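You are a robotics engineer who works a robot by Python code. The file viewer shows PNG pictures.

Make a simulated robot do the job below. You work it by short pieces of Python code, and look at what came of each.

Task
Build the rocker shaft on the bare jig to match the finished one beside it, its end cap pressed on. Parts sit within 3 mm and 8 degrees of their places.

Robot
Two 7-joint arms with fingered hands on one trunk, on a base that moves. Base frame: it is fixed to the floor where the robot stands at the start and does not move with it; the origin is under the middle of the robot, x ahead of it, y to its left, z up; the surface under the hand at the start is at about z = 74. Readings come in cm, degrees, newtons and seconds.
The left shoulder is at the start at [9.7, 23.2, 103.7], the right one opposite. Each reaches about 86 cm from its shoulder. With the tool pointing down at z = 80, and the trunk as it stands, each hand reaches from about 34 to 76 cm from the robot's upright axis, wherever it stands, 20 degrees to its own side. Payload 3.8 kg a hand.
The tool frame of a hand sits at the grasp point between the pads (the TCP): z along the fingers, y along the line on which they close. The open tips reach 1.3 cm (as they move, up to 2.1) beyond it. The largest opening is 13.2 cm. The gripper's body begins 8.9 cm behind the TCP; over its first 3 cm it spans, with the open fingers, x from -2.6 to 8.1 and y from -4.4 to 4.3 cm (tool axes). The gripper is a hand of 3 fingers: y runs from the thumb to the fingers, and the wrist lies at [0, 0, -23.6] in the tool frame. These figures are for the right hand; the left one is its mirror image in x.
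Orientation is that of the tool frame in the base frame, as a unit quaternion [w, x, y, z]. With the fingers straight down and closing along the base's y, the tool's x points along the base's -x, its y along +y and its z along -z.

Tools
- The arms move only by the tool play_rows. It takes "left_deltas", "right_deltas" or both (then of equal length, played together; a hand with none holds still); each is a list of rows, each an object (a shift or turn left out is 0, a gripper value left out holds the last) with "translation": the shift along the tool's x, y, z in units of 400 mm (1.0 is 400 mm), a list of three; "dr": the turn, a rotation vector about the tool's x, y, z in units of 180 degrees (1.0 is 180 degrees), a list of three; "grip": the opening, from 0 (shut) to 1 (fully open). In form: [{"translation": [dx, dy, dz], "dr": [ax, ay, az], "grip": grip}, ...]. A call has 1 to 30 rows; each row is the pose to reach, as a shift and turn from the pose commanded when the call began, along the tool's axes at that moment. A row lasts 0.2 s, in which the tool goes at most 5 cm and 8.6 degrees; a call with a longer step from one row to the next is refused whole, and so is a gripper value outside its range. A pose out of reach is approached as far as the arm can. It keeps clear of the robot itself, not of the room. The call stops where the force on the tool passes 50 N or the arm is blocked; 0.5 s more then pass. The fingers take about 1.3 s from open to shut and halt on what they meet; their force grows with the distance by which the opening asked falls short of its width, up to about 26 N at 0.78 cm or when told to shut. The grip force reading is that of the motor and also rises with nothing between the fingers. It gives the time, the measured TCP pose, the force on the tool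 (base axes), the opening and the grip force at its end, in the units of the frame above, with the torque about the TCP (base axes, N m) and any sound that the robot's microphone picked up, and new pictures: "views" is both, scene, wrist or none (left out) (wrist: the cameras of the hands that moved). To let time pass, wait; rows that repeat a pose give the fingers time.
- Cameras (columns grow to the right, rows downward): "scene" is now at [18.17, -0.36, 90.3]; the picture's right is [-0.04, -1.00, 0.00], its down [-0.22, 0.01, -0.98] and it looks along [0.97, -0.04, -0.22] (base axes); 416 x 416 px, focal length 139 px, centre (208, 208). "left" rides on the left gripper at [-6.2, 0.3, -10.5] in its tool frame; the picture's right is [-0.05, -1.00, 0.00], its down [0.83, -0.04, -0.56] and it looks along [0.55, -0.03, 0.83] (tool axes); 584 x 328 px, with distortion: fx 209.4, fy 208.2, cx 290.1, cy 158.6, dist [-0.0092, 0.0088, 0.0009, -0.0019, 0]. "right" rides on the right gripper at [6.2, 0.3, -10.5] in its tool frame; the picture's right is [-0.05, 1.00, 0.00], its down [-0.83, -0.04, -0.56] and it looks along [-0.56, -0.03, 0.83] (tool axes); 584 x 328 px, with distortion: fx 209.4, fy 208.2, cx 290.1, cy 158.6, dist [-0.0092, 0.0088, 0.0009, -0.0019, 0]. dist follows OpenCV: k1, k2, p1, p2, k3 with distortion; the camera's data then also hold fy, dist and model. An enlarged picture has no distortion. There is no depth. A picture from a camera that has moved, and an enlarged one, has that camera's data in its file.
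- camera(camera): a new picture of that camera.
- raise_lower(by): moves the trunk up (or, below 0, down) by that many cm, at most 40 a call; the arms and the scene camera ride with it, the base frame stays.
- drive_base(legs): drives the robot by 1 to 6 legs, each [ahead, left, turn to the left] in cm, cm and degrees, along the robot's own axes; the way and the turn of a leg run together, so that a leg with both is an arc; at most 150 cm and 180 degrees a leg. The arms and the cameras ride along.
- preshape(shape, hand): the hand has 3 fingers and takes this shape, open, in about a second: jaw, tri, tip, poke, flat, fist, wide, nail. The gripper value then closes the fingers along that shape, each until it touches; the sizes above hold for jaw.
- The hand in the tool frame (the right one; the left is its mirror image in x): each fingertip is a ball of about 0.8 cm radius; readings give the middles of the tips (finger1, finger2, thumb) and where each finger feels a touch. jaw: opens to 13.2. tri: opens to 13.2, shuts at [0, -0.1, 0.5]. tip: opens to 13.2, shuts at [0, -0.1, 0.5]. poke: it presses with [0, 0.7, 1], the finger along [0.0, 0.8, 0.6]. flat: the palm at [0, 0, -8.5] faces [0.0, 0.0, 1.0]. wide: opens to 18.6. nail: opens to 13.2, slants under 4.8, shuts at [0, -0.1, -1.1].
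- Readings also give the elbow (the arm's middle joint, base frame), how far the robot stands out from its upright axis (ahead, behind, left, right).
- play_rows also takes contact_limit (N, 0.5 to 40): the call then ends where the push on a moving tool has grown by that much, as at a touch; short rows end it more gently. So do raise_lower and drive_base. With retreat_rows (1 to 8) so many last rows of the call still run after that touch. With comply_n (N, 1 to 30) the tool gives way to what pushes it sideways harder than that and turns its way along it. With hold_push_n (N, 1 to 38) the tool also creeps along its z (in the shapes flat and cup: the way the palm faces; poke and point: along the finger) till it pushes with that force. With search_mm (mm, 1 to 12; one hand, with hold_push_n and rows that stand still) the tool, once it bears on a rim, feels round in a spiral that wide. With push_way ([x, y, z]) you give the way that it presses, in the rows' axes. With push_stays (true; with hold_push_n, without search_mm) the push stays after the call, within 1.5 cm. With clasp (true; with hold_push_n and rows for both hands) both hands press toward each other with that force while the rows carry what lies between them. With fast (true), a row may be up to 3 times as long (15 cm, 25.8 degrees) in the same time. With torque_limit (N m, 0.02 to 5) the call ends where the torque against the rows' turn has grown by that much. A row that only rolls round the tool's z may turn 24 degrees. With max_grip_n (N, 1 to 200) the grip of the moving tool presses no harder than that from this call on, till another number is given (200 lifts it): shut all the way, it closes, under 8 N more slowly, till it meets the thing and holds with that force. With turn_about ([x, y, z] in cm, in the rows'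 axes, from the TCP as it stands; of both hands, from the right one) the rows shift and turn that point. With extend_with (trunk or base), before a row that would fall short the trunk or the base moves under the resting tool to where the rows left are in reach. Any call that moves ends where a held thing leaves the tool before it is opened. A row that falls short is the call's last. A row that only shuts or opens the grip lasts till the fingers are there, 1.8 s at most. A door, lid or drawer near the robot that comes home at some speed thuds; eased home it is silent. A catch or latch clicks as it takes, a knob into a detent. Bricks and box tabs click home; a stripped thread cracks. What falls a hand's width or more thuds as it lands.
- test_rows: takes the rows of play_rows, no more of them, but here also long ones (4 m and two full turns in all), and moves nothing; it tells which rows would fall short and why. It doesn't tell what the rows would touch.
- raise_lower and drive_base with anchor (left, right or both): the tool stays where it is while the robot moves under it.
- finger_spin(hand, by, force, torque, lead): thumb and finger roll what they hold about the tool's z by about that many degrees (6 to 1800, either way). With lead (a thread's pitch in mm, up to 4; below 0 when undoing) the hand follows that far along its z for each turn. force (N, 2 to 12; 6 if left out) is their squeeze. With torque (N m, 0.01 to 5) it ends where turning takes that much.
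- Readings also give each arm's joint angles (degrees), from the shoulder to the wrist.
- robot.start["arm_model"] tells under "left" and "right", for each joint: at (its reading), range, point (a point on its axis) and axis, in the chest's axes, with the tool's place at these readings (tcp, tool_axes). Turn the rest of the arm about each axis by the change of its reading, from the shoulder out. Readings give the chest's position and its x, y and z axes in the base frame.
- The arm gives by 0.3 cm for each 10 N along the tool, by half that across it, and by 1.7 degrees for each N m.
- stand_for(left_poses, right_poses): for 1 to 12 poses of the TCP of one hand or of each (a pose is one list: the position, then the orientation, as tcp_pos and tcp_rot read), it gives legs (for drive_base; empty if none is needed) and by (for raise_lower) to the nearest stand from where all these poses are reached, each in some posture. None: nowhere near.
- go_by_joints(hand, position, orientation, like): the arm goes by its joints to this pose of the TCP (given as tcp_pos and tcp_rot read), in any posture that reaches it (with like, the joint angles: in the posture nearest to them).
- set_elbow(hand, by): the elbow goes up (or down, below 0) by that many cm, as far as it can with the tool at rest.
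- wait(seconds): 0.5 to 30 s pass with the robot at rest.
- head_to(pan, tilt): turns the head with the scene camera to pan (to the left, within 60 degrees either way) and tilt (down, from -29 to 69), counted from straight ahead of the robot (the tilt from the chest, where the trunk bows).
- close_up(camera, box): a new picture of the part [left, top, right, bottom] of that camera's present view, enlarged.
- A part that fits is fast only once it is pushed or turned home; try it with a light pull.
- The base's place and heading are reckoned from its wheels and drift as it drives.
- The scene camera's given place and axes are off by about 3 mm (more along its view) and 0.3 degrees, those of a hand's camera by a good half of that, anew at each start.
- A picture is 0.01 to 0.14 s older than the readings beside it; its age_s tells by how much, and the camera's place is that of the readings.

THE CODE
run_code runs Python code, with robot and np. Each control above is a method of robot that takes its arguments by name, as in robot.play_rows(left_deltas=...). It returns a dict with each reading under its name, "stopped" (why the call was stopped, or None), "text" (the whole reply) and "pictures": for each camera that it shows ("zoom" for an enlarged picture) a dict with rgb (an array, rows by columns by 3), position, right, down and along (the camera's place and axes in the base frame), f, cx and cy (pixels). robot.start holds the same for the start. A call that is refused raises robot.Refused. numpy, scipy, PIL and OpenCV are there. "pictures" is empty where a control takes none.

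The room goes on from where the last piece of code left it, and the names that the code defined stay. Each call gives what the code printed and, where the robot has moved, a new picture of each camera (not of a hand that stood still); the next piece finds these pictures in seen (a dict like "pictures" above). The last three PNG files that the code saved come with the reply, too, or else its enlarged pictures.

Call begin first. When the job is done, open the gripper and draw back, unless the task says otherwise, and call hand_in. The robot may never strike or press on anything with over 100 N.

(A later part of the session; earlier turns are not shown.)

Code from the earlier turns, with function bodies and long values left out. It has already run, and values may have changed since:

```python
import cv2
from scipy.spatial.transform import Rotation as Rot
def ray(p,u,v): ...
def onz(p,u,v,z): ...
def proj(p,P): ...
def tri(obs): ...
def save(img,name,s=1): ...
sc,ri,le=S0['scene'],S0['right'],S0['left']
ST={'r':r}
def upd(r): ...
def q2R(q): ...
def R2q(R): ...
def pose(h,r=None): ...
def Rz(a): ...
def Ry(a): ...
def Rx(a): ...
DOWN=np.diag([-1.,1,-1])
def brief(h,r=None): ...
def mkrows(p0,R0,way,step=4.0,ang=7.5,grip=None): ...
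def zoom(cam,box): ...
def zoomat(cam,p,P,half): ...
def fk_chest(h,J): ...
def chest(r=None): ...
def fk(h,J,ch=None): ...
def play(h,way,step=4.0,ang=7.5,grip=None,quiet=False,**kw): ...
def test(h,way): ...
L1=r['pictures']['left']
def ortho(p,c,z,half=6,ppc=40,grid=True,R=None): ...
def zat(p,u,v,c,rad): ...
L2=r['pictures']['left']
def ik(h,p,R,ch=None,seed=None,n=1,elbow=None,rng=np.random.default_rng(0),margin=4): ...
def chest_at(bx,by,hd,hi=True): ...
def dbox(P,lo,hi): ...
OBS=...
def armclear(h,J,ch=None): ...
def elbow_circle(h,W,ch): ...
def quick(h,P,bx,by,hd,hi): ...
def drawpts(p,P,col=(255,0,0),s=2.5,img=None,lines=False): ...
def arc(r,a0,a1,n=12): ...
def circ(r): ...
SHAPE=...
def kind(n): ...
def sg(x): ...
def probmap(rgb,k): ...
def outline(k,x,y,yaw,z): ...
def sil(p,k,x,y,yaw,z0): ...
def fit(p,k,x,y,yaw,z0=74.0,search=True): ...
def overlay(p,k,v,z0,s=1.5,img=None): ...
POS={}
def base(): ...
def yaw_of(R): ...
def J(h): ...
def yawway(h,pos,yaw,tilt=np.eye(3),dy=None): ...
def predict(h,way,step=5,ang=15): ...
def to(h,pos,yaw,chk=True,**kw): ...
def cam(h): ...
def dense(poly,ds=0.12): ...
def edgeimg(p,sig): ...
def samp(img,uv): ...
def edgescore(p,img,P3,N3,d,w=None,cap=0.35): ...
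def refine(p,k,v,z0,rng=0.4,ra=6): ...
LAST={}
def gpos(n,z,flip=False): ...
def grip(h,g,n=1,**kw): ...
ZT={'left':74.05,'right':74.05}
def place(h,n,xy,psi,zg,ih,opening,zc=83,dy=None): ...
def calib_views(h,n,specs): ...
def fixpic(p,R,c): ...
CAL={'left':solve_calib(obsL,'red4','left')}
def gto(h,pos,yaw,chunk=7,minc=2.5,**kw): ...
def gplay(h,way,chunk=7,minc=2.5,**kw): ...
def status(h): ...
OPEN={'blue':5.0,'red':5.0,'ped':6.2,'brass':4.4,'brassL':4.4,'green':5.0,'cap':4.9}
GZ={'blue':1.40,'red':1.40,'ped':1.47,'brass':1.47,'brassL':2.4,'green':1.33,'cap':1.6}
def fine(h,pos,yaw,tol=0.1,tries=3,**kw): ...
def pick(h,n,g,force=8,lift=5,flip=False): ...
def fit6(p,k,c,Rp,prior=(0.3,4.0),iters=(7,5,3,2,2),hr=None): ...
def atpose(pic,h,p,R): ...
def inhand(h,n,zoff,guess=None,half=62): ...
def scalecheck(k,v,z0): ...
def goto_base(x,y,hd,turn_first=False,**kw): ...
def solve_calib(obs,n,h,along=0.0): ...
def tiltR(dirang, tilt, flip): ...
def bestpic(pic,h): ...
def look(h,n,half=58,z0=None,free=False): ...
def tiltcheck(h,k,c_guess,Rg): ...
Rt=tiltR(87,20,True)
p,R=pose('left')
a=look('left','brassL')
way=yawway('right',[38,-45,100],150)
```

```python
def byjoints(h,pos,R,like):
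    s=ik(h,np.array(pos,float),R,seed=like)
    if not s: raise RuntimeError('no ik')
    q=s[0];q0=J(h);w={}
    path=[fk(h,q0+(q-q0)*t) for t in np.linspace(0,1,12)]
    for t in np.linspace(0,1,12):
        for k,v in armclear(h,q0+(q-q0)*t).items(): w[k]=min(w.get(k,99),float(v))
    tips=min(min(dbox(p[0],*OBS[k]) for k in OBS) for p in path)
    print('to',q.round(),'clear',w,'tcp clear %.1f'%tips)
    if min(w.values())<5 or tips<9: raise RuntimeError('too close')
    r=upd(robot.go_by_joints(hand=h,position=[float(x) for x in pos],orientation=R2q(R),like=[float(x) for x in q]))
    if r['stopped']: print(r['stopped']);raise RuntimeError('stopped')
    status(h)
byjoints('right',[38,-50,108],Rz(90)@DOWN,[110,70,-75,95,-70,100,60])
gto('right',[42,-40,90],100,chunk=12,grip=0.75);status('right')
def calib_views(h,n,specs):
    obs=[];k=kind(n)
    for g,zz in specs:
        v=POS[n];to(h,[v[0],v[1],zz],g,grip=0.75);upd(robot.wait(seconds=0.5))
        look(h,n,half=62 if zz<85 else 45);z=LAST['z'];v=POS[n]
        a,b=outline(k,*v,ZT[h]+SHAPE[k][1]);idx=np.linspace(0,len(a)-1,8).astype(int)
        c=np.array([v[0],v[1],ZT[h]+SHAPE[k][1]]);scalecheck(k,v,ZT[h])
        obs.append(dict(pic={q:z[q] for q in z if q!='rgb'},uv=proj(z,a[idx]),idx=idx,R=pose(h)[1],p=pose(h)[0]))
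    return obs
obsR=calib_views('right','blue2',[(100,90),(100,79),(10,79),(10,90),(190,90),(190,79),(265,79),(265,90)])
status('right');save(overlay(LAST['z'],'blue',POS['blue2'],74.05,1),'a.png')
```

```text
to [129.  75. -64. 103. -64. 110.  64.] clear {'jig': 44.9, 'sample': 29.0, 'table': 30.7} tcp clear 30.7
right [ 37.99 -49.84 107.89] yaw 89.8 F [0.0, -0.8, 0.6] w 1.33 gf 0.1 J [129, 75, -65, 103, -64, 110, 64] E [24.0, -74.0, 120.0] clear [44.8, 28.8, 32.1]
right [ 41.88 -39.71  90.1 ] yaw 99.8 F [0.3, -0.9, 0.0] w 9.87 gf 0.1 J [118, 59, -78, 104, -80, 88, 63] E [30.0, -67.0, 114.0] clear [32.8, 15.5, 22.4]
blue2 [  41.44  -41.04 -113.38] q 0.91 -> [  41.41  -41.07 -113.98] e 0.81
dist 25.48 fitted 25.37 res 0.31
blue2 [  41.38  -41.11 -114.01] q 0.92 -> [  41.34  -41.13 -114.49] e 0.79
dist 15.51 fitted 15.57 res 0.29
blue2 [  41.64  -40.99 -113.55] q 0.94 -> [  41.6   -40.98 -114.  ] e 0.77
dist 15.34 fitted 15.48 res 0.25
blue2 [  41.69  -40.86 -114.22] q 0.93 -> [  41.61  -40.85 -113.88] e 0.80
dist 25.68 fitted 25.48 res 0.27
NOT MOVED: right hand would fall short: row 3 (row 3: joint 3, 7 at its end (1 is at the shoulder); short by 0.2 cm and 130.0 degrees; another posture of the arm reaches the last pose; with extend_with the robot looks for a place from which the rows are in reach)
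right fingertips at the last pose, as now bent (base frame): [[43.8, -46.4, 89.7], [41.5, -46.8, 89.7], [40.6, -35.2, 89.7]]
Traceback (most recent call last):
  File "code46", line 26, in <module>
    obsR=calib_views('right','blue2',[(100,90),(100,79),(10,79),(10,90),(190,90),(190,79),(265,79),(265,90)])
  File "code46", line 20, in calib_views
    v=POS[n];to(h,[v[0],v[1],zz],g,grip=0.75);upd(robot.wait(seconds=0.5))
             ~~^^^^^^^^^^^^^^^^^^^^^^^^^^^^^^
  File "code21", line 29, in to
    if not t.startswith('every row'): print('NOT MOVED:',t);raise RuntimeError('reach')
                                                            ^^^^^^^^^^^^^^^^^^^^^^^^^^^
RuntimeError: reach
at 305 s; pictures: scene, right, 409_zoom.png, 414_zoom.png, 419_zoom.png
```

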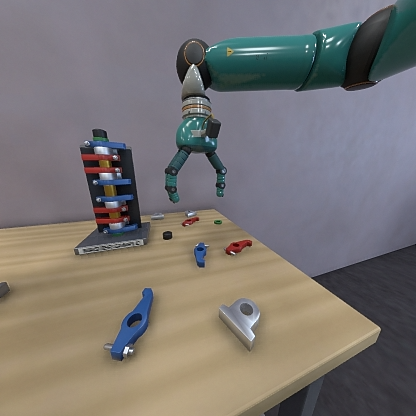

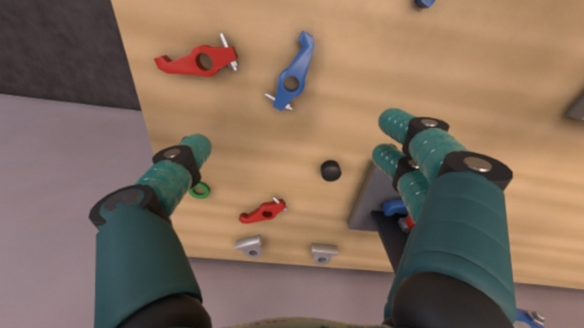

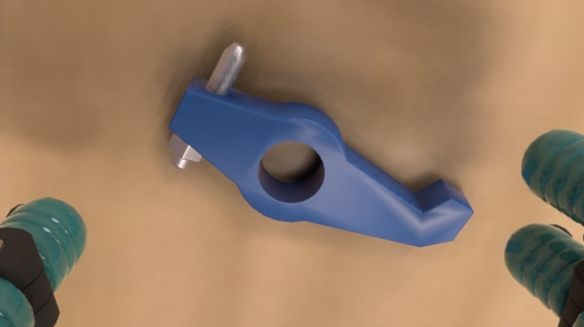

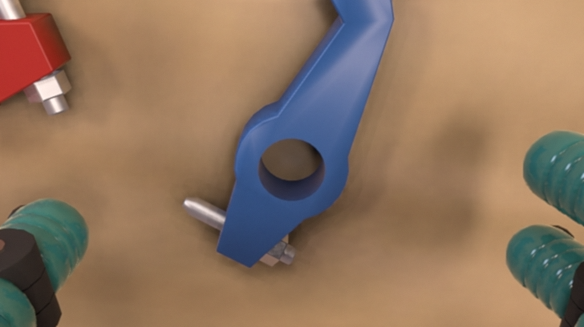

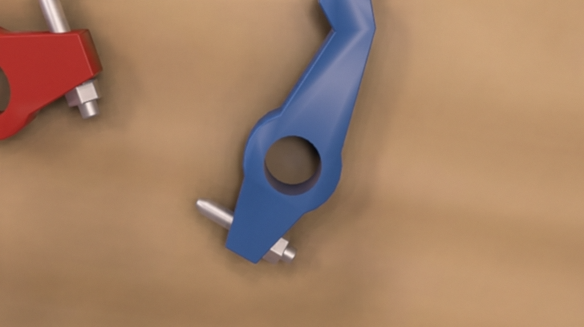

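```python
def unwrap(rows):
    prev=np.zeros(3)
    for row in rows:
        v=np.array(row['dr']);n=np.linalg.norm(v)
        if n>1e-6:
            alt=v*(n-2)/n
            if np.linalg.norm(alt-prev)<np.linalg.norm(v-prev): v=alt
        row['dr']=[float(x) for x in v];prev=v
    return rows
def test(h,way):
    p0,R0=pose(h)
    rows=unwrap([{'translation':[float(v) for v in R0.T@(np.array(p)-p0)/40],'dr':[float(v) for v in Rot.from_matrix(R0.T@R).as_rotvec()/np.pi]} for p,R in way])
    return robot.test_rows(**{h+'_deltas':rows})['text']
def to(h,pos,yaw,chk=True,**kw):
    way=yawway(h,pos,yaw,dy=kw.pop('dy',None))
    if chk:
        t=test(h,way)
        if not t.startswith('every row'): print('NOT MOVED:',t);raise RuntimeError('reach')
    for i in range(0,len(way),2):
        r=play(h,way[i:i+2],quiet=True,**kw)
        if r['stopped']: raise RuntimeError('stopped '+str(r['stopped']))
    return r
obsR=calib_views('right','blue2',[(10,90),(10,79),(100,79),(100,90),(190,90),(190,79),(265,79),(265,90)])
status('right');save(overlay(LAST['z'],'blue',POS['blue2'],74.05,1),'a.png')
```

```text
blue2 [  41.74  -40.99 -114.17] q 0.94 -> [  41.67  -40.98 -113.88] e 0.81
dist 25.95 fitted 25.74 res 0.32
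blue2 [  41.71  -40.87 -114.2 ] q 0.95 -> [  41.66  -40.87 -114.18] e 0.77
dist 15.52 fitted 15.48 res 0.25
blue2 [  41.47  -41.16 -113.69] q 0.92 -> [  41.45  -41.18 -114.41] e 0.77
dist 15.30 fitted 15.37 res 0.30
blue2 [  41.41  -40.98 -113.57] q 0.91 -> [  41.4   -41.01 -114.06] e 0.82
dist 25.87 fitted 25.83 res 0.26
blue2 [  41.48  -41.39 -114.04] q 0.91 -> [  41.51  -41.36 -114.05] e 0.87
dist 25.79 fitted 25.84 res 0.25
blue2 [  41.51  -41.38 -114.1 ] q 0.91 -> [  41.54  -41.36 -113.95] e 0.85
dist 15.46 fitted 15.52 res 0.25
blue2 [  41.69  -41.31 -113.95] q 0.92 -> [  41.68  -41.26 -113.85] e 0.81
dist 15.40 fitted 15.42 res 0.25
blue2 [  41.78  -41.32 -114.07] q 0.91 -> [  41.77  -41.27 -113.74] e 0.84
dist 25.79 fitted 25.88 res 0.26
right [ 41.74 -41.24  89.96] yaw -94.8 F [0.6, -0.3, 0.3] w 9.87 gf 0.2 J [115, 60, -74, 105, -81, 90, -103] E [30.0, -68.0, 113.0] clear [34.3, 16.7, 22.6]
at 322 s; pictures: scene, right, a.png
```

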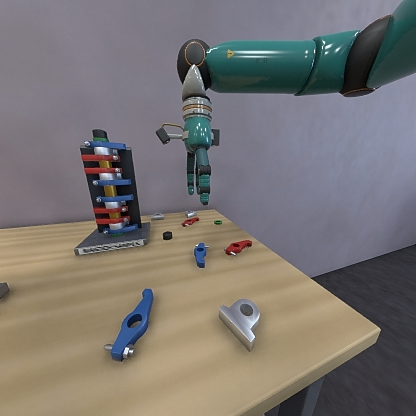

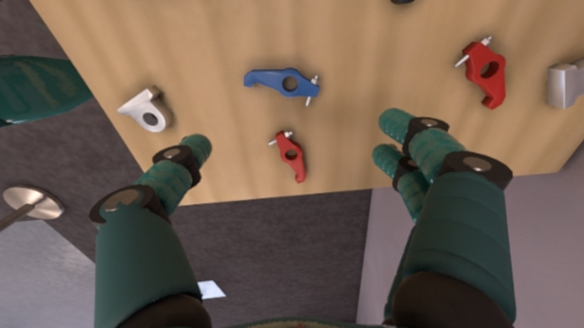

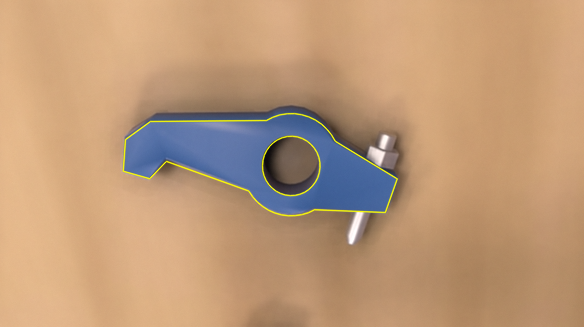

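```python
sv=POS['blue2'].copy();CAL['right']=solve_calib(obsR,'blue2','right',-0.03)
off=np.array([41.6,-41.15,0])-np.array([41.93,-40.05,0]);print(off)
for n in ('cap','red2','green1','ped2','ped3','red1','ped1','blue1'): POS[n]=POS[n]+off
OBS['sample']=([54.7,-25.7,74],[61.5,-12.3,105.2]);OBS['jig']=([31,-3.7,74],[38,9.4,105])
gto('right',[48,-40,84],200,grip=4.9/13.2)
v=POS['cap']
print(gto('right',[v[0]-1,v[1]-2,80],235));status('right')
a=look('right','cap');save(a,'a.png')
```

```text
[0.052, -0.144, -0.011, 0.065, 0.131, 0.035, 41.573, -41.329, -144.364] 
mean res per view [[-0.0, -0.03], [0.02, 0.1], [0.04, -0.09], [-0.0, 0.07], [-0.0, -0.02], [0.01, -0.03], [-0.07, -0.01], [0.01, 0.0]]
[-0.33 -1.1   0.  ]
4.4
right [ 52.51 -35.07  80.08] yaw -125.0 F [0.1, 0.1, 0.3] w 4.9 gf 0.0 J [111, 38, -81, 69, -88, 83, -89] E [33.0, -58.0, 107.0] clear [29.4, 4.4, 12.5]
cap [ 53.84 -33.65   0.  ] q 0.77 -> [ 53.9  -33.48   0.  ] e 0.59
at 326 s; pictures: scene, right, a.png
```

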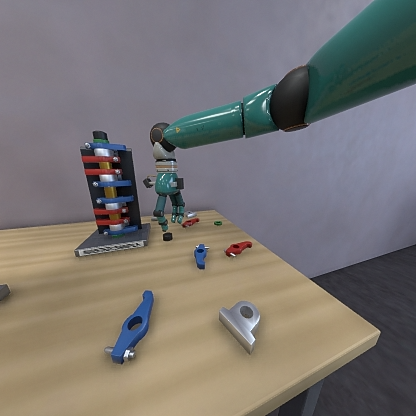

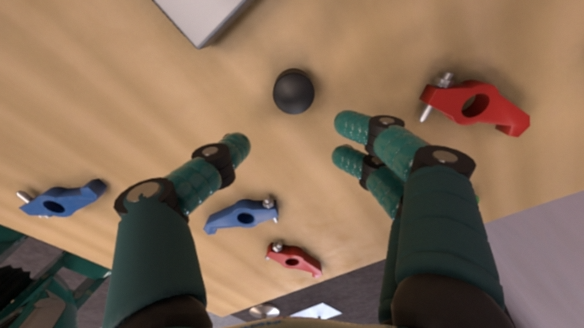

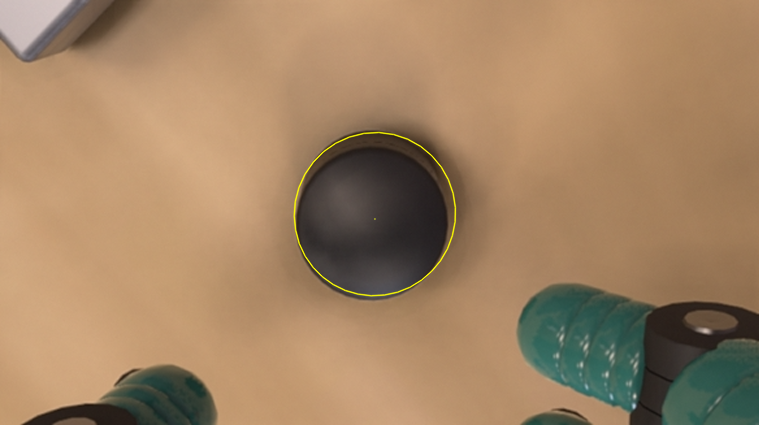

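```python
gto('right',[48,-42,82],235);gto('right',[48,-42,82],80)
s=robot.camera(camera='scene')['pictures']['scene'];zc=zoomat('scene',s,[53.9,-33.5,75],14)
SHAPE['cap']=(circ(1.47),1.8,0)
print(gto('right',[53.8,-33.8,79.5],80));status('right')
a=look('right','cap')
img=overlay(zc,'cap',POS['cap'],74.05,1.0)
save(np.hstack([a,cv2.resize(img,(425,425))]),'a.png');print(zc['f'],zc['position'])
```

```text
3.4
right [ 53.8  -34.    79.38] yaw 80.4 F [0.4, -0.2, 0.3] w 4.9 gf 0.0 J [112, 35, -84, 63, -86, 81, 62] E [34.0, -56.0, 107.0] clear [29.2, 3.4, 11.9]
cap [ 53.75 -33.82   0.  ] q 0.95 -> [ 53.74 -33.8    0.  ] e 0.83
2071.2 [ 10.7  -32.88  95.18]
at 336 s; pictures: scene, right, a.png
```

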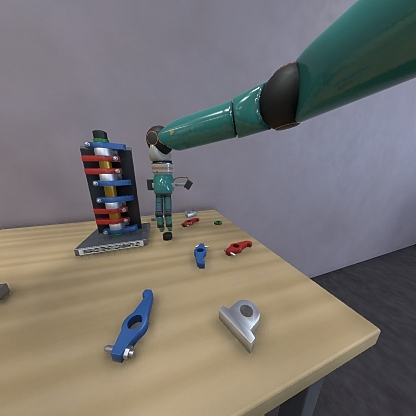

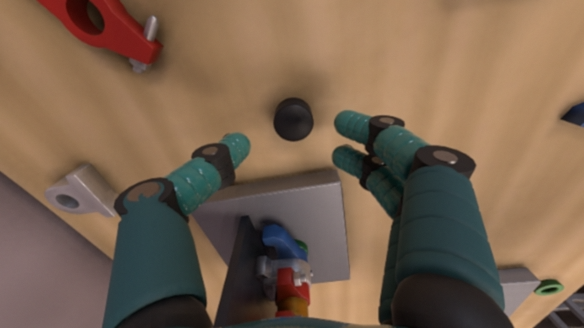

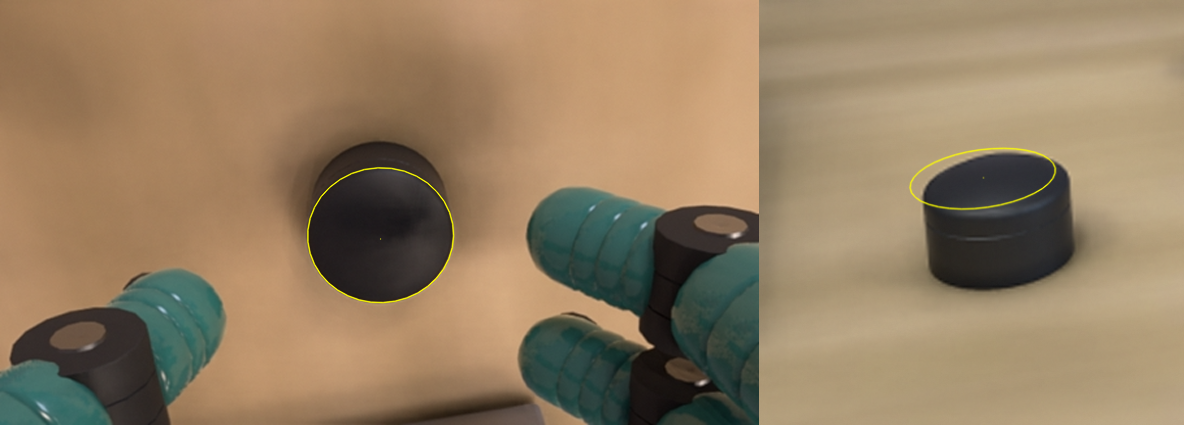

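```python
h='right'
zg,ih,a=pick(h,'cap',80,force=6,lift=5)
gto(h,[46,-42,82],80)
b=place(h,'cap',(32,-47),80,zg,ih,4.9)
save(np.hstack([a,b]),'a.png')
gto(h,[50,-50,83],120,chunk=12)
goto_base(-3,-33,18,anchor='right');status(h)
v=POS['green1'];gto(h,[v[0],v[1],79],180,grip=5/13.2);status(h)
a=look(h,'green1');save(a,'b.png')
```

```text
gripped at [ 53.89 -33.85  75.7 ] F [-0.1, -0.3, 0.3] w 2.27 tips [[1.18, 1.8, 0.5], [-1.23, 1.86, 0.5], [-0.07, -2.01, 0.45]] touch [[0.8, 1.29, 0.58], [-0.86, 1.39, 0.75], [-0.09, -1.4, 0.48]]
lifted w 2.25 gf 6.4
in hand cap [0.18 0.04 0.  ] e 0.43
right [ 32.14 -46.94  82.86] yaw 80.2 F [1.0, 0.3, -0.3] w 2.24 gf 5.9 J [109, 74, -83, 131, -89, 78, 92] E [25.0, -75.0, 113.0] clear [38.2, 26.0, 15.4]
right t 349.5 pos [ 32.16 -46.87  75.89] x [-0.17 -0.98 -0.  ] z [ 0.  0. -1.] F [-0.3, 0.7, 0.9] w 2.25 gf 5.3 J [101.9, 70.4, -88.2, 128.3, -100.0, 72.4, 93.3] stop stopped in row 7 (right hand): the force on the tool changed by as much as was asked; the commanded pose now lies on the row's line, as far along as the tool got
set down at 75.89 picked at 75.7
cap [ 32.07 -46.8    0.  ] q 0.86 -> [ 32.08 -46.72   0.  ] e 0.84
base [-3.39, -33.08, 17.6] None []
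right [ 49.77 -50.4   83.25] yaw 119.1 F [-0.7, -0.2, 0.3] w 4.85 gf 0.1 J [104, 93, -83, 117, -84, 76, 35] E [35.0, -75.0, 114.0] clear [43.2, 20.3, 15.7]
right [ 60.54 -53.62  79.11] yaw -180.0 F [0.4, -0.3, 0.2] w 5.05 gf 0.1 J [98, 83, -82, 88, -84, 74, -45] E [38.0, -72.0, 110.0] clear [46.7, 23.0, 11.6]
green1 [ 60.47 -54.3    0.  ] q 0.80 -> [ 60.54 -54.27   0.  ] e 0.68
at 362 s; pictures: scene, right, left, a.png, b.png
```

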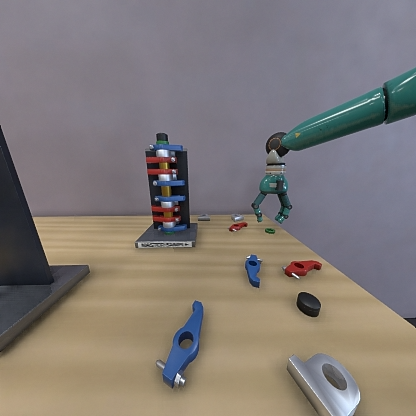

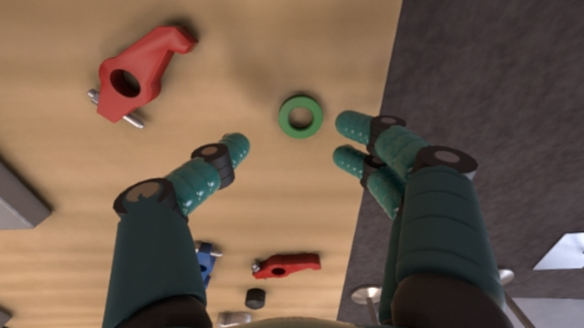

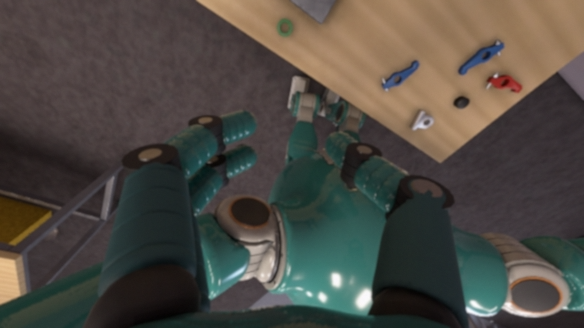

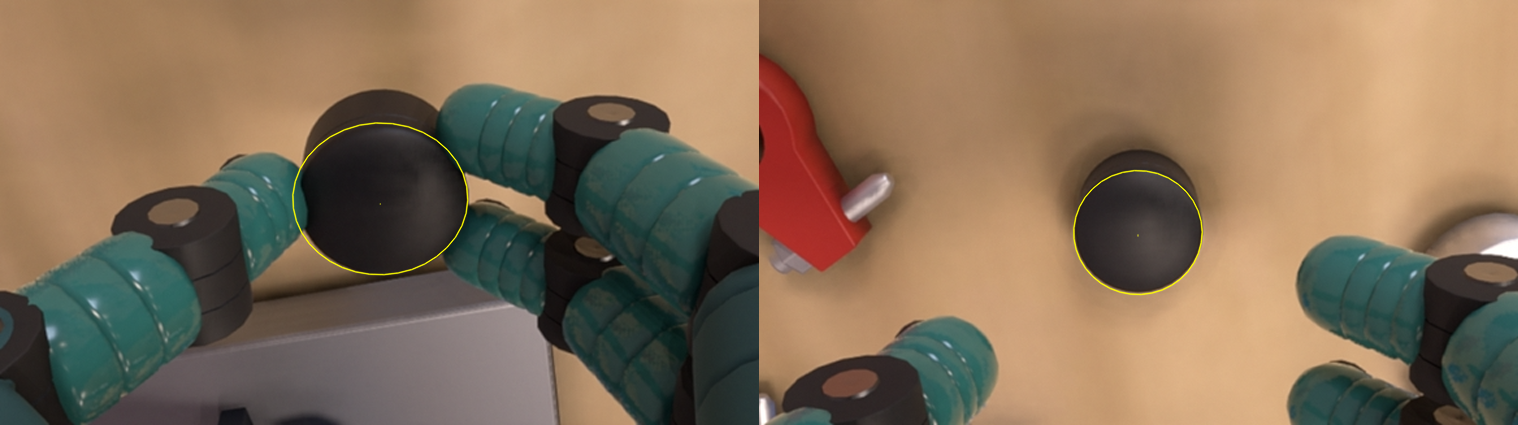

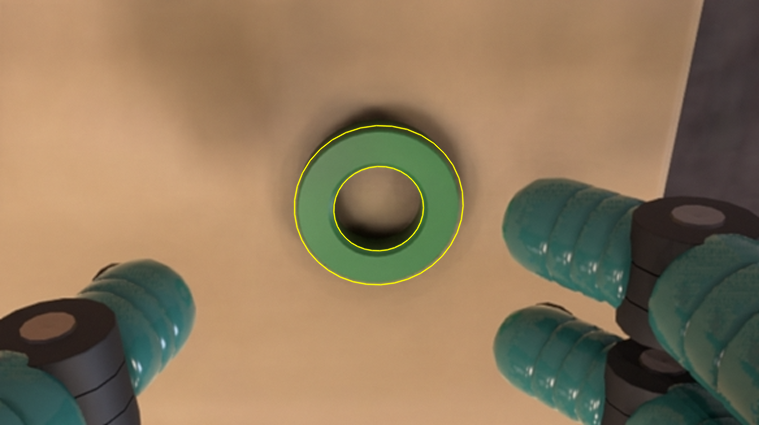

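```python
SHAPE['green']=(circ(1.7),0.8,0.93);GZ['cap']=1.42
def rel(h,d,n=1,**kw):
    p,R=pose(h);d=R.T@np.array(d,float)/40
    return upd(robot.play_rows(**{h+'_deltas':[{'translation':[float(x) for x in d*(i+1)/n]} for i in range(n)]},**kw))
def pick(h,n,g,force=8,lift=5):
    k=kind(n);zt=ZT[h]
    to(h,gpos(n,zt+GZ[k]+(3.5 if k=='brassL' else 2.4)),g,grip=OPEN[k]/13.2,step=2.0)
    to(h,gpos(n,zt+GZ[k]+0.5),g,step=0.6,contact_limit=4)
    if k=='brassL':
        r=play(h,[(gpos(n,zt+GZ[k]),Rz(g)@DOWN)],step=0.15,contact_limit=2.5,quiet=True);zoff=pose(h)[0][2]-zt
    else:
        r=play(h,[(gpos(n,zt+1.0),Rz(g)@DOWN)],step=0.08,contact_limit=1.5,quiet=True)
        zc=pose(h)[0][2];print('table touch at %.2f'%zc)
        if abs(zc-zt-1.3)>0.25: raise RuntimeError('touch at odd height')
        up=GZ[k]-1.28;rel(h,[0,0,up]);zoff=1.30+up
    r=grip(h,0.0,max_grip_n=force)
    print('gripped at',pose(h)[0],'F',r[h+'_wrist_force'],'w',r[h+'_grip_width'],'tips',r[h+'_fingertips'],'touch',r.get(h+'_touch'))
    rel(h,[0,0,1.0],3);rel(h,[0,0,lift-1.0],int(lift/1.5)+1)
    print('lifted w',ST['r'][h+'_grip_width'],'gf',ST['r'][h+'_grasp_force'])
    v=POS[n];rl=(v[2]-g+180)%360-180
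    guess=[0,-0.5*np.sign(rl),rl] if k=='ped' else [0,0.18,rl]
    ih,a=inhand(h,n,zoff,guess)
    if k not in ('blue','red','ped'): ih[2]=0
    return zt+zoff,ih,a
_play=play
def play(h,way,step=4.0,ang=7.5,grip=None,quiet=False,**kw):
    if quiet and 'contact_limit' in kw:
        rows=mkrows(*pose(h),way,step,ang,grip)
        if len(rows)<=30: return upd(robot.play_rows(**{h+'_deltas':rows},**kw))
    return _play(h,way,step,ang,grip,quiet,**kw)
zg,ih,a=pick(h,'green1',180,force=6,lift=4);save(a,'a.png')
s=robot.camera(camera='scene')['pictures']['scene'];save(zoomat('scene',s,pose(h)[0],16)['rgb'],'b.png')
```

```text
table touch at 75.41
gripped at [ 60.64 -54.23  75.58] F [-0.1, 1.2, 0.3] w 2.77 tips [[1.19, 2.01, 0.48], [-1.2, 2.1, 0.47], [0.01, -2.16, 0.28]] touch [[0.83, 1.59, 0.68], [-0.92, 1.58, 0.72], [0.1, -1.52, 0.65]]
lifted w 0.01 gf 5.7
in hand green1 [ 0.48 -0.14  0.  ] e 0.15
at 371 s; pictures: scene, right, a.png, b.png
```

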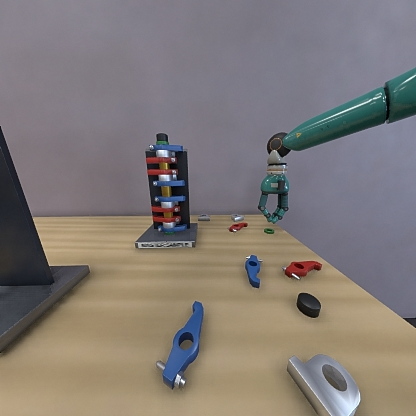

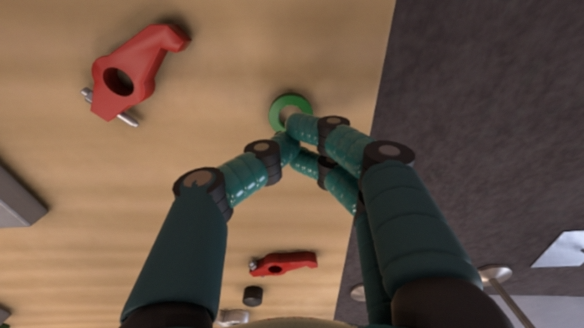

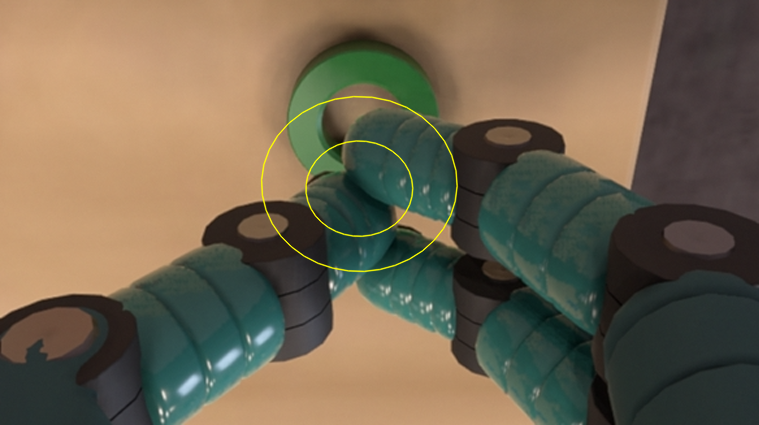

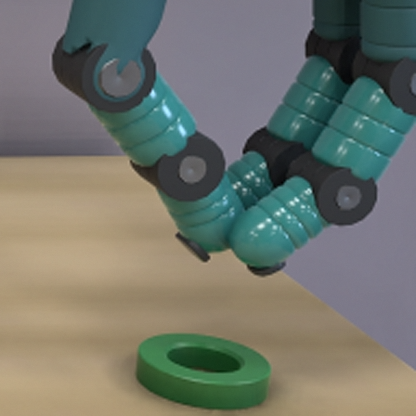

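```python
r=upd(robot.preshape(shape='nail',hand=h));r=grip(h,4.5/13.2);upd(robot.wait(seconds=0.5));r=ST['r'];print(r[h+'_fingertips'],r[h+'_grip_width'])
a=look(h,'green1');v=POS['green1']
tips=np.array(r[h+'_fingertips']);mid=(tips[:2,1].mean()+tips[2,1])/2;low=tips[:,2].max();print(mid,low)
R=Rz(180)@DOWN;c=np.array([v[0],v[1],0])-R@[0,mid,0]
to(h,[c[0],c[1],74.05+low+0.9+1.2],180,step=1)
r=play(h,[([c[0],c[1],74.05+low+0.3],R)],step=0.1,contact_limit=2.0,quiet=True);brief(h)
s=robot.camera(camera='scene')['pictures']['scene'];z1=zoomat('scene',s,pose(h)[0]+[0,0,1],16)['rgb']
z2=zoom(h,[190,90,400,208])['rgb'];save(np.hstack([z1,cv2.resize(z2,(743,416))]),'a.png')
```

```text
[[1.22, 3.16, -1.09], [-1.17, 2.97, -1.05], [0.02, -3.09, -1.21]] 4.33
green1 [ 60.53 -54.04   0.  ] q 0.86 -> [ 60.59 -54.02   0.  ] e 0.75
-0.012499999999999734 -1.05
right t 382.7 pos [ 60.78 -53.96  73.7 ] x [ 1. -0.  0.] z [-0. -0. -1.] F [-0.4, 1.1, -0.1] w 4.37 gf 0.2 J [93.0, 79.0, -83.2, 84.7, -85.1, 68.7, -45.9] stop stopped in row 18 (right hand): the force on the tool changed by as much as was asked; the commanded pose now lies on the row's line, as far along as the tool got
at 383 s; pictures: scene, right, a.png
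```

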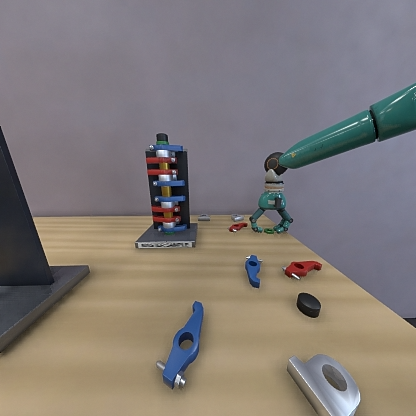

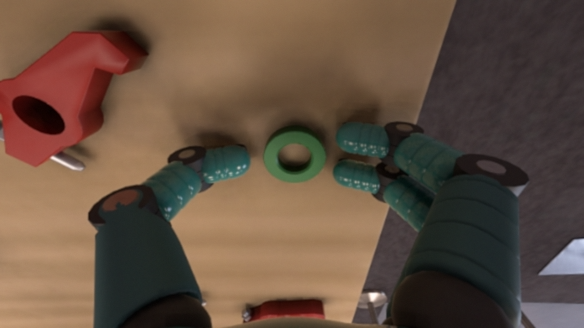

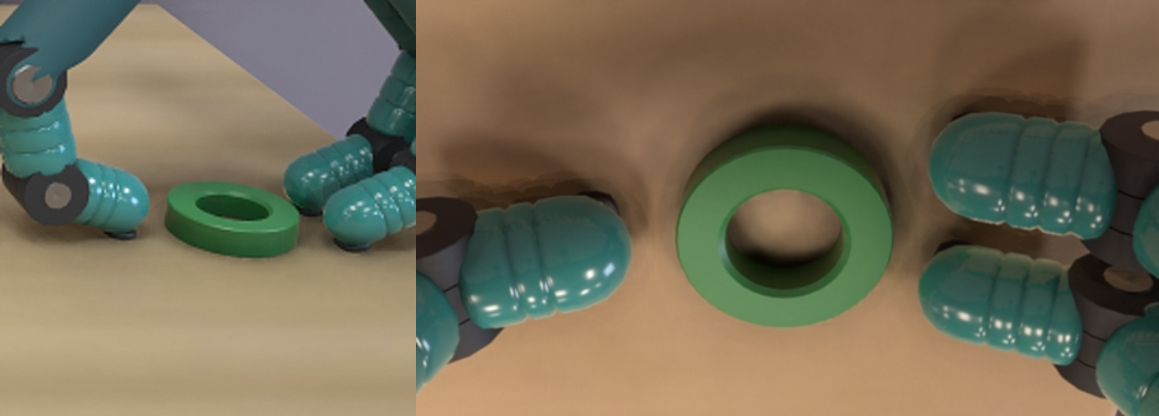

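```python
r=upd(robot.play_rows(right_deltas=[{'grip':4.4/13.2}]*3,hold_push_n=3))
r=upd(robot.play_rows(right_deltas=[{'grip':0.0}]*3,hold_push_n=3,max_grip_n=5));brief(h);print(r[h+'_fingertips'],r.get(h+'_touch'))
z1=zoomat('scene',s,pose(h)[0]+[0,0,1],16)['rgb']
r=rel(h,[0,0,2.4],3);brief(h);print(r[h+'_fingertips'],r.get(h+'_touch'))
z2=zoomat('scene',s,pose(h)[0]+[0,0,1],16)['rgb']
r=upd(robot.wait(seconds=4));print(r[h+'_fingertips'],r.get(h+'_touch'),r[h+'_grip_width'])
z3=zoomat('scene',s,pose(h)[0]+[0,0,1],16)['rgb']
save(np.hstack([z1,z2,z3]),'a.png')
```

```text
right t 384.9 pos [ 60.82 -53.94  73.66] x [1. 0. 0.] z [ 0. -0. -1.] F [0.3, -0.4, 2.9] w 2.71 gf 4.9 J [92.9, 78.9, -83.2, 84.5, -85.1, 68.6, -46.0] stop None
[[1.14, 1.94, -1.17], [-1.26, 2.11, -1.11], [0.04, -2.54, -1.19]] [[0.98, 1.43, -0.64], [-1.08, 1.65, -0.37], [-0.04, -1.97, -0.73]]
right t 385.9 pos [ 60.67 -54.    76.08] x [1. 0. 0.] z [ 0.  0. -1.] F [0.1, -0.4, -0.7] w 2.53 gf 4.3 J [94.6, 80.5, -82.1, 86.0, -84.5, 71.2, -45.7] stop None
[[1.14, 1.94, -1.17], [-1.2, 2.04, -1.07], [-0.02, -2.47, -1.17]] [[0.69, 1.32, -0.88], [-0.72, 1.43, -1.04], [0.01, -1.7, -1.11]]
[[1.14, 1.94, -1.17], [-1.2, 2.04, -1.07], [-0.02, -2.47, -1.17]] [[0.69, 1.33, -0.88], [-0.81, 1.38, -0.71], [0.06, -1.72, -1.08]] 2.5
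at 390 s; pictures: scene, right, a.png
```

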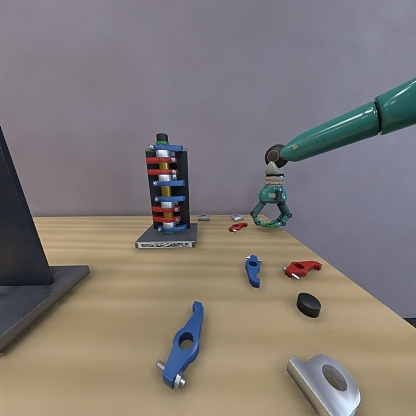

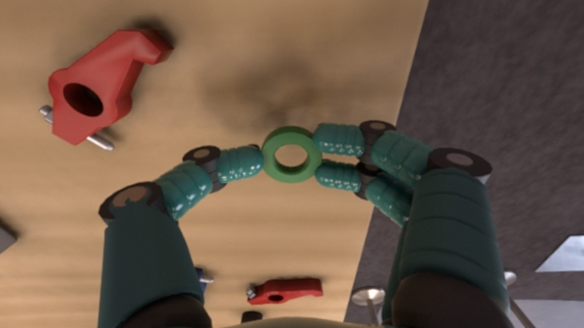

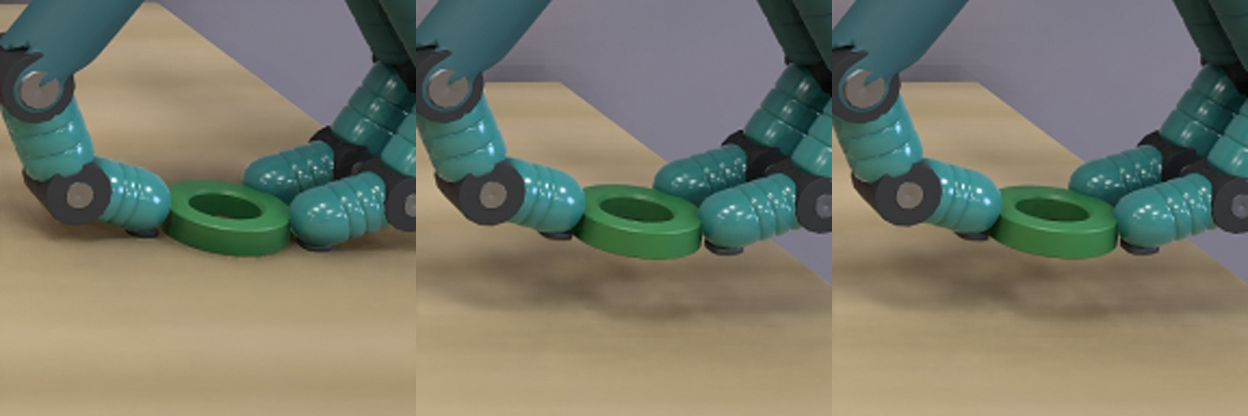

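```python
ih,a=inhand(h,'green1',-0.35,[0,-0.05,0]);ih[2]=0
rel(h,[0,0,4],4)
gto(h,[48,-40,81],130,chunk=12,step=2.5)
b=place(h,'green1',(33,-36),90-180+180,73.7,ih,4.4,zc=80)
p=bestpic(cam(h),h)
for n in ('blue1','blue2','ped1','cap','red1'):
    u=proj(p,[*POS[n][:2],75])[0];print(n,u)
save(np.hstack([a,b]),'a.png')
```

```text
in hand green1 [-0.02 -0.08  0.  ] e 0.66
right [ 33.   -36.01  79.96] yaw 90.0 F [1.0, 0.0, -0.3] w 2.5 gf 5.4 J [104, 66, -81, 140, -97, 80, 114] E [43.0, -64.0, 109.0] clear [27.2, 18.9, 12.6]
set down at 73.59 picked at 73.7
green1 [ 33.  -35.9   0. ] q 0.88 -> [ 32.98 -35.94   0.  ] e 0.74
blue1 [348.15 176.57]
blue2 [165.64  44.16]
ped1 [422.06  -2.76]
cap [294.75 -74.18]
red1 [ 101.17 -194.98]
at 402 s; pictures: scene, right, a.png
```

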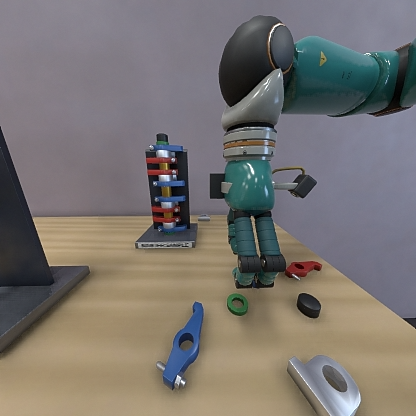

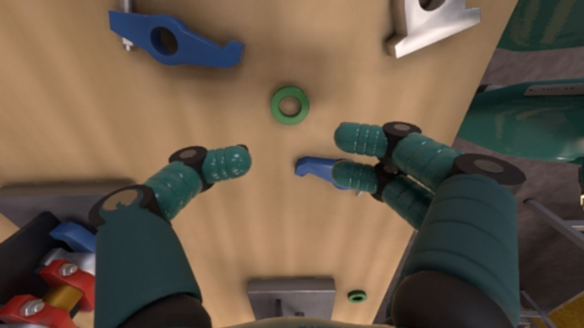

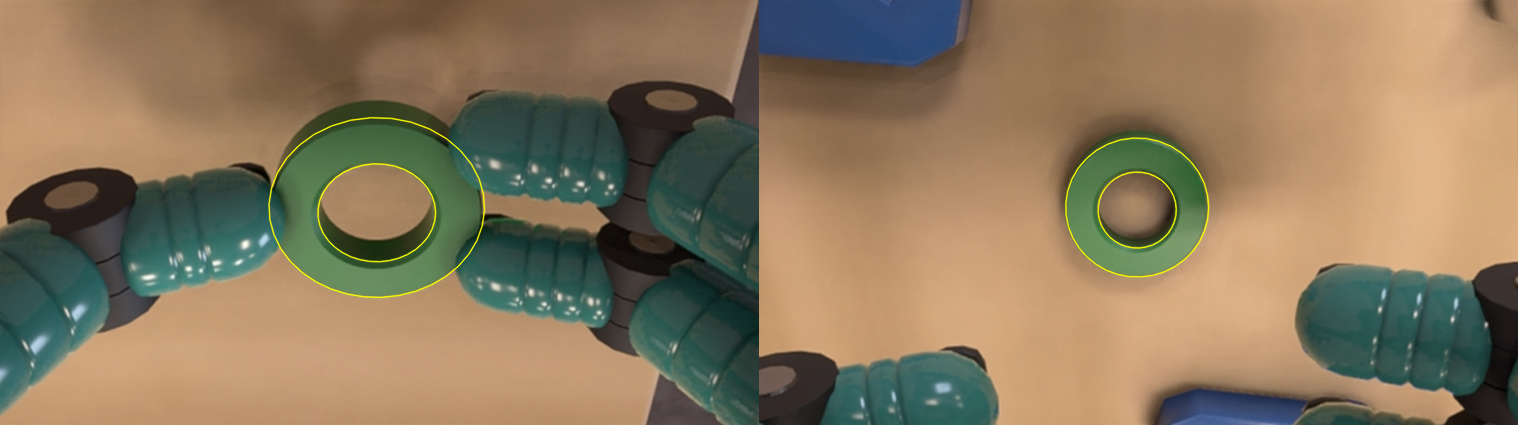

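```python
rel(h,[0,0,3],1)
r=upd(robot.preshape(shape='jaw',hand=h));grip(h,5/13.2)
v=POS['red2'];g=v[2]-90
gto(h,[55,-45,84],g,chunk=12);print(gto(h,[v[0],v[1]-0.5,80],g));status(h)
a=look(h,'red2')
zg,ih,b=pick(h,'red2',POS['red2'][2]-90,lift=7)
save(np.hstack([a,b]),'a.png')
gto(h,[46,-36,83],180,chunk=12)
print(test(h,yawway(h,[28,-17,82],225)))
```

```text
12.1
right [ 63.92 -43.2   79.74] yaw 131.8 F [0.1, 0.3, -0.8] w 4.89 gf 0.2 J [102, 65, -78, 74, -86, 81, 7] E [43.0, -63.0, 108.0] clear [42.4, 12.8, 12.1]
red2 [  63.92  -42.8  -138.85] q 0.94 -> [  63.9   -42.8  -138.92] e 0.83
table touch at 75.51
gripped at [ 63.86 -42.69  75.68] F [-0.4, 0.2, 0.4] w 2.47 tips [[1.19, 2.25, 0.49], [-1.2, 2.06, 0.55], [0.03, -2.01, 0.44]] touch [[1.02, 1.74, 0.53], [-0.73, 1.68, 0.5], [0.13, -1.28, 0.34]]
lifted w 2.37 gf 7.2
in hand red2 [ 0.3   0.29 90.98] e 0.67
every row is in reach
right fingertips at the last pose, as now bent (base frame): [[30.5, -17.7, 81.4], [28.6, -19.2, 81.4], [26.7, -15.6, 81.5]]
at 421 s; pictures: scene, right, a.png
```

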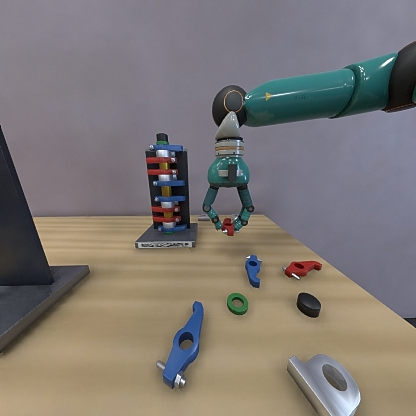

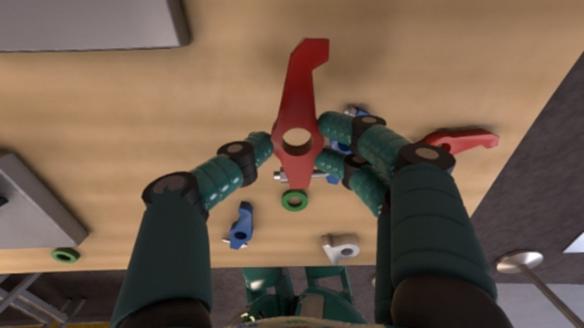

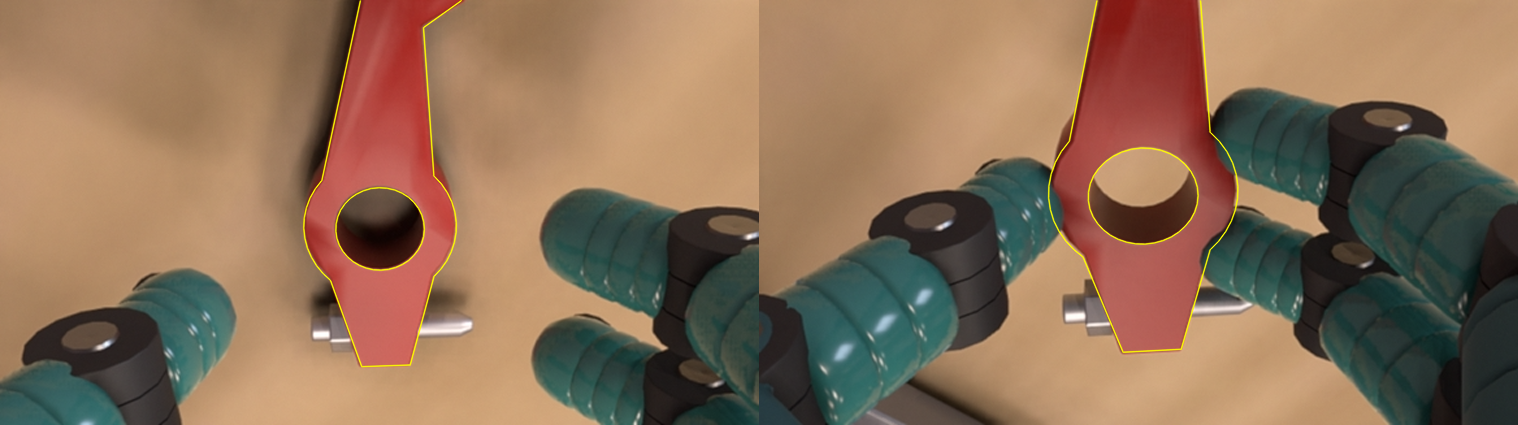

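```python
print(gto(h,[34,-22,82],210,chunk=8))
b=place(h,'red2',(28.5,-17.5),-45,zg,ih,5.0,zc=81)
gto(h,[42,-32,84],180,chunk=10);gto(h,[55,-46,84],150,chunk=12)
goto_base(-2,-36,48,anchor='right');status(h);status('left')
upd(robot.head_to(pan=-45,tilt=15))
v=POS['ped2'];g=v[2]-90
print(gto(h,[v[0],v[1]-0.5,80],g,grip=6.2/13.2));status(h)
a=look(h,'ped2');save(np.hstack([b,a]),'a.png')
```

```text
9.1
right [ 27.87 -17.62  81.26] yaw -136.3 F [-0.9, -0.5, -1.5] w 2.37 gf 7.9 J [112, 30, -79, 114, -93, 86, -8] E [43.0, -43.0, 108.0] clear [9.2, 14.1, 13.8]
set down at 75.63 picked at 75.47
red2 [ 28.61 -17.38 -45.55] q 0.98 -> [ 28.61 -17.36 -45.12] e 0.76
base [-2.0, -35.21, 47.5] None []
right [ 55.35 -46.4   83.99] yaw 149.7 F [-0.7, -0.1, 0.3] w 5.04 gf 0.1 J [87, 130, -84, 125, -77, 62, 2] E [40.0, -68.0, 121.0] clear [37.1, 15.9, 16.5]
left [  2.37   1.62 116.95] yaw 57.9 F [0.1, 0.5, 0.8] w 4.13 gf 0.1 J [20, 137, 52, 107, -32, 104, -24] E [-26.0, 4.0, 131.0] clear [32.2, 54.2, 40.4]
12.6
right [ 75.44 -45.24  80.11] yaw 118.0 F [0.0, 1.0, -0.2] w 6.17 gf 0.1 J [84, 101, -82, 70, -69, 70, 6] E [50.0, -59.0, 113.0] clear [37.2, 18.9, 12.6]
ped2 [  75.07  -45.49 -152.8 ] q 0.85 -> [  75.11  -45.52 -152.9 ] e 0.91
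at 444 s; pictures: scene, right, left, a.png
```

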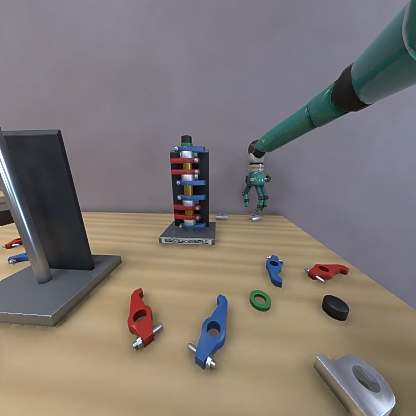

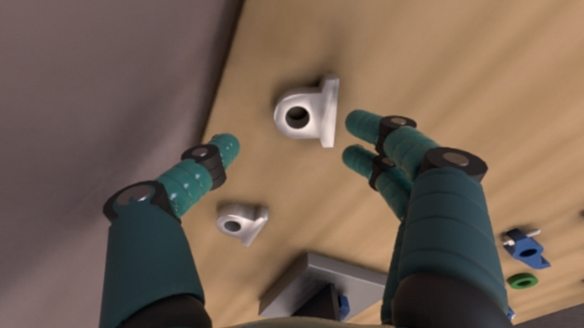

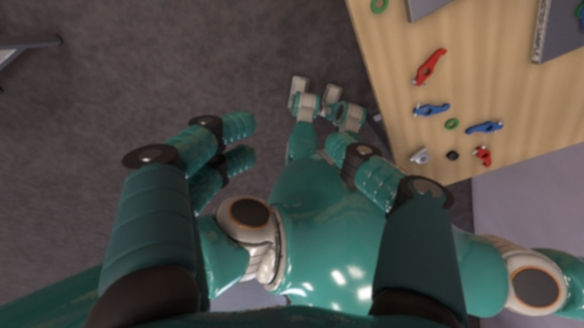

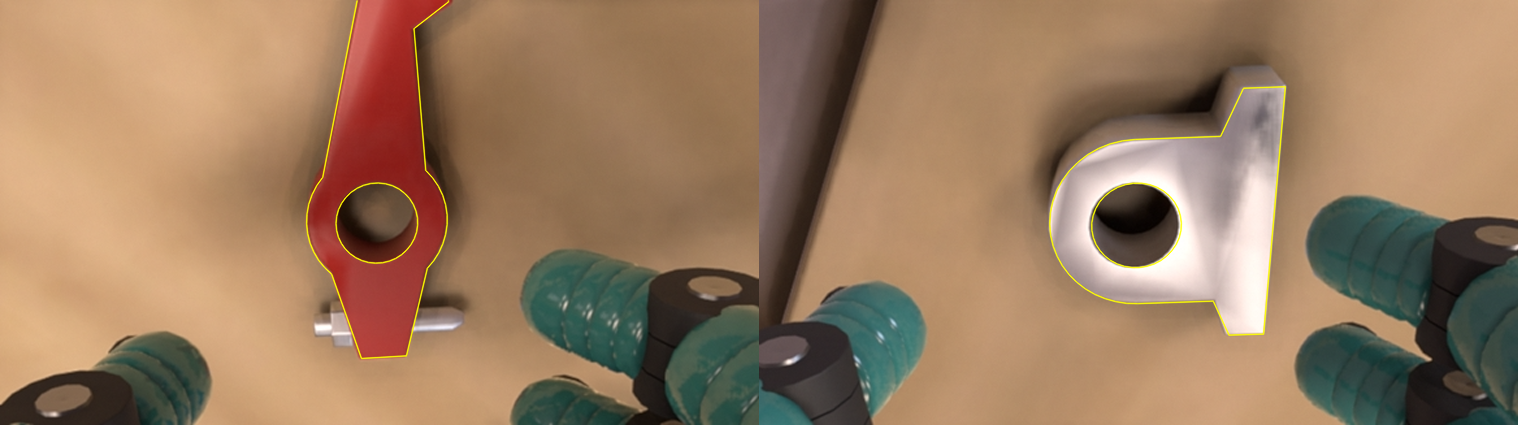

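```python
print([onz(L1,u/2.5,v/2.5,0) for u,v in [(1290,322),(1450,329),(50,268),(180,272)]],[onz(L2,u/2.5,v/2.5,0) for u,v in [(1200,317),(1440,325)]])
print([onz(ri,u/2.5,v/2.5,0) for u,v in [(10,357),(370,343)]])
p=bestpic(cam(h),h);print('table edge',onz(p,230,60,74.05),onz(p,210,125,74.05))
zg,ih,b=pick(h,'ped2',POS['ped2'][2]-90,lift=7);save(b,'a.png')
```

```text
[array([  82.97, -145.34,    0.  ]), array([  83.02, -186.54,    0.  ]), array([ 80.66, 163.12,   0.  ]), array([ 81.4 , 134.21,   0.  ])] [array([  81.56, -132.8 ,    0.  ]), array([  82.48, -194.89,    0.  ])]
[array([  82.05, -213.21,    0.  ]), array([  82.9 , -118.95,    0.  ])]
table edge [ 81.2  -46.83  74.05] [ 81.32 -41.08  74.05]
table touch at 75.49
gripped at [ 74.76 -45.51  75.64] F [0.2, -0.5, 0.8] w 4.19 tips [[1.18, 2.92, 0.6], [-1.27, 2.93, 0.47], [-0.05, -3.13, 0.43]] touch [[1.19, 2.25, 0.6], [-1.09, 2.26, 0.51], [0.12, -2.39, 0.45]]
lifted w 4.21 gf 8.0
in hand ped2 [ 0.35 -0.61 89.1 ] e 0.73
at 452 s; pictures: scene, right, a.png
```

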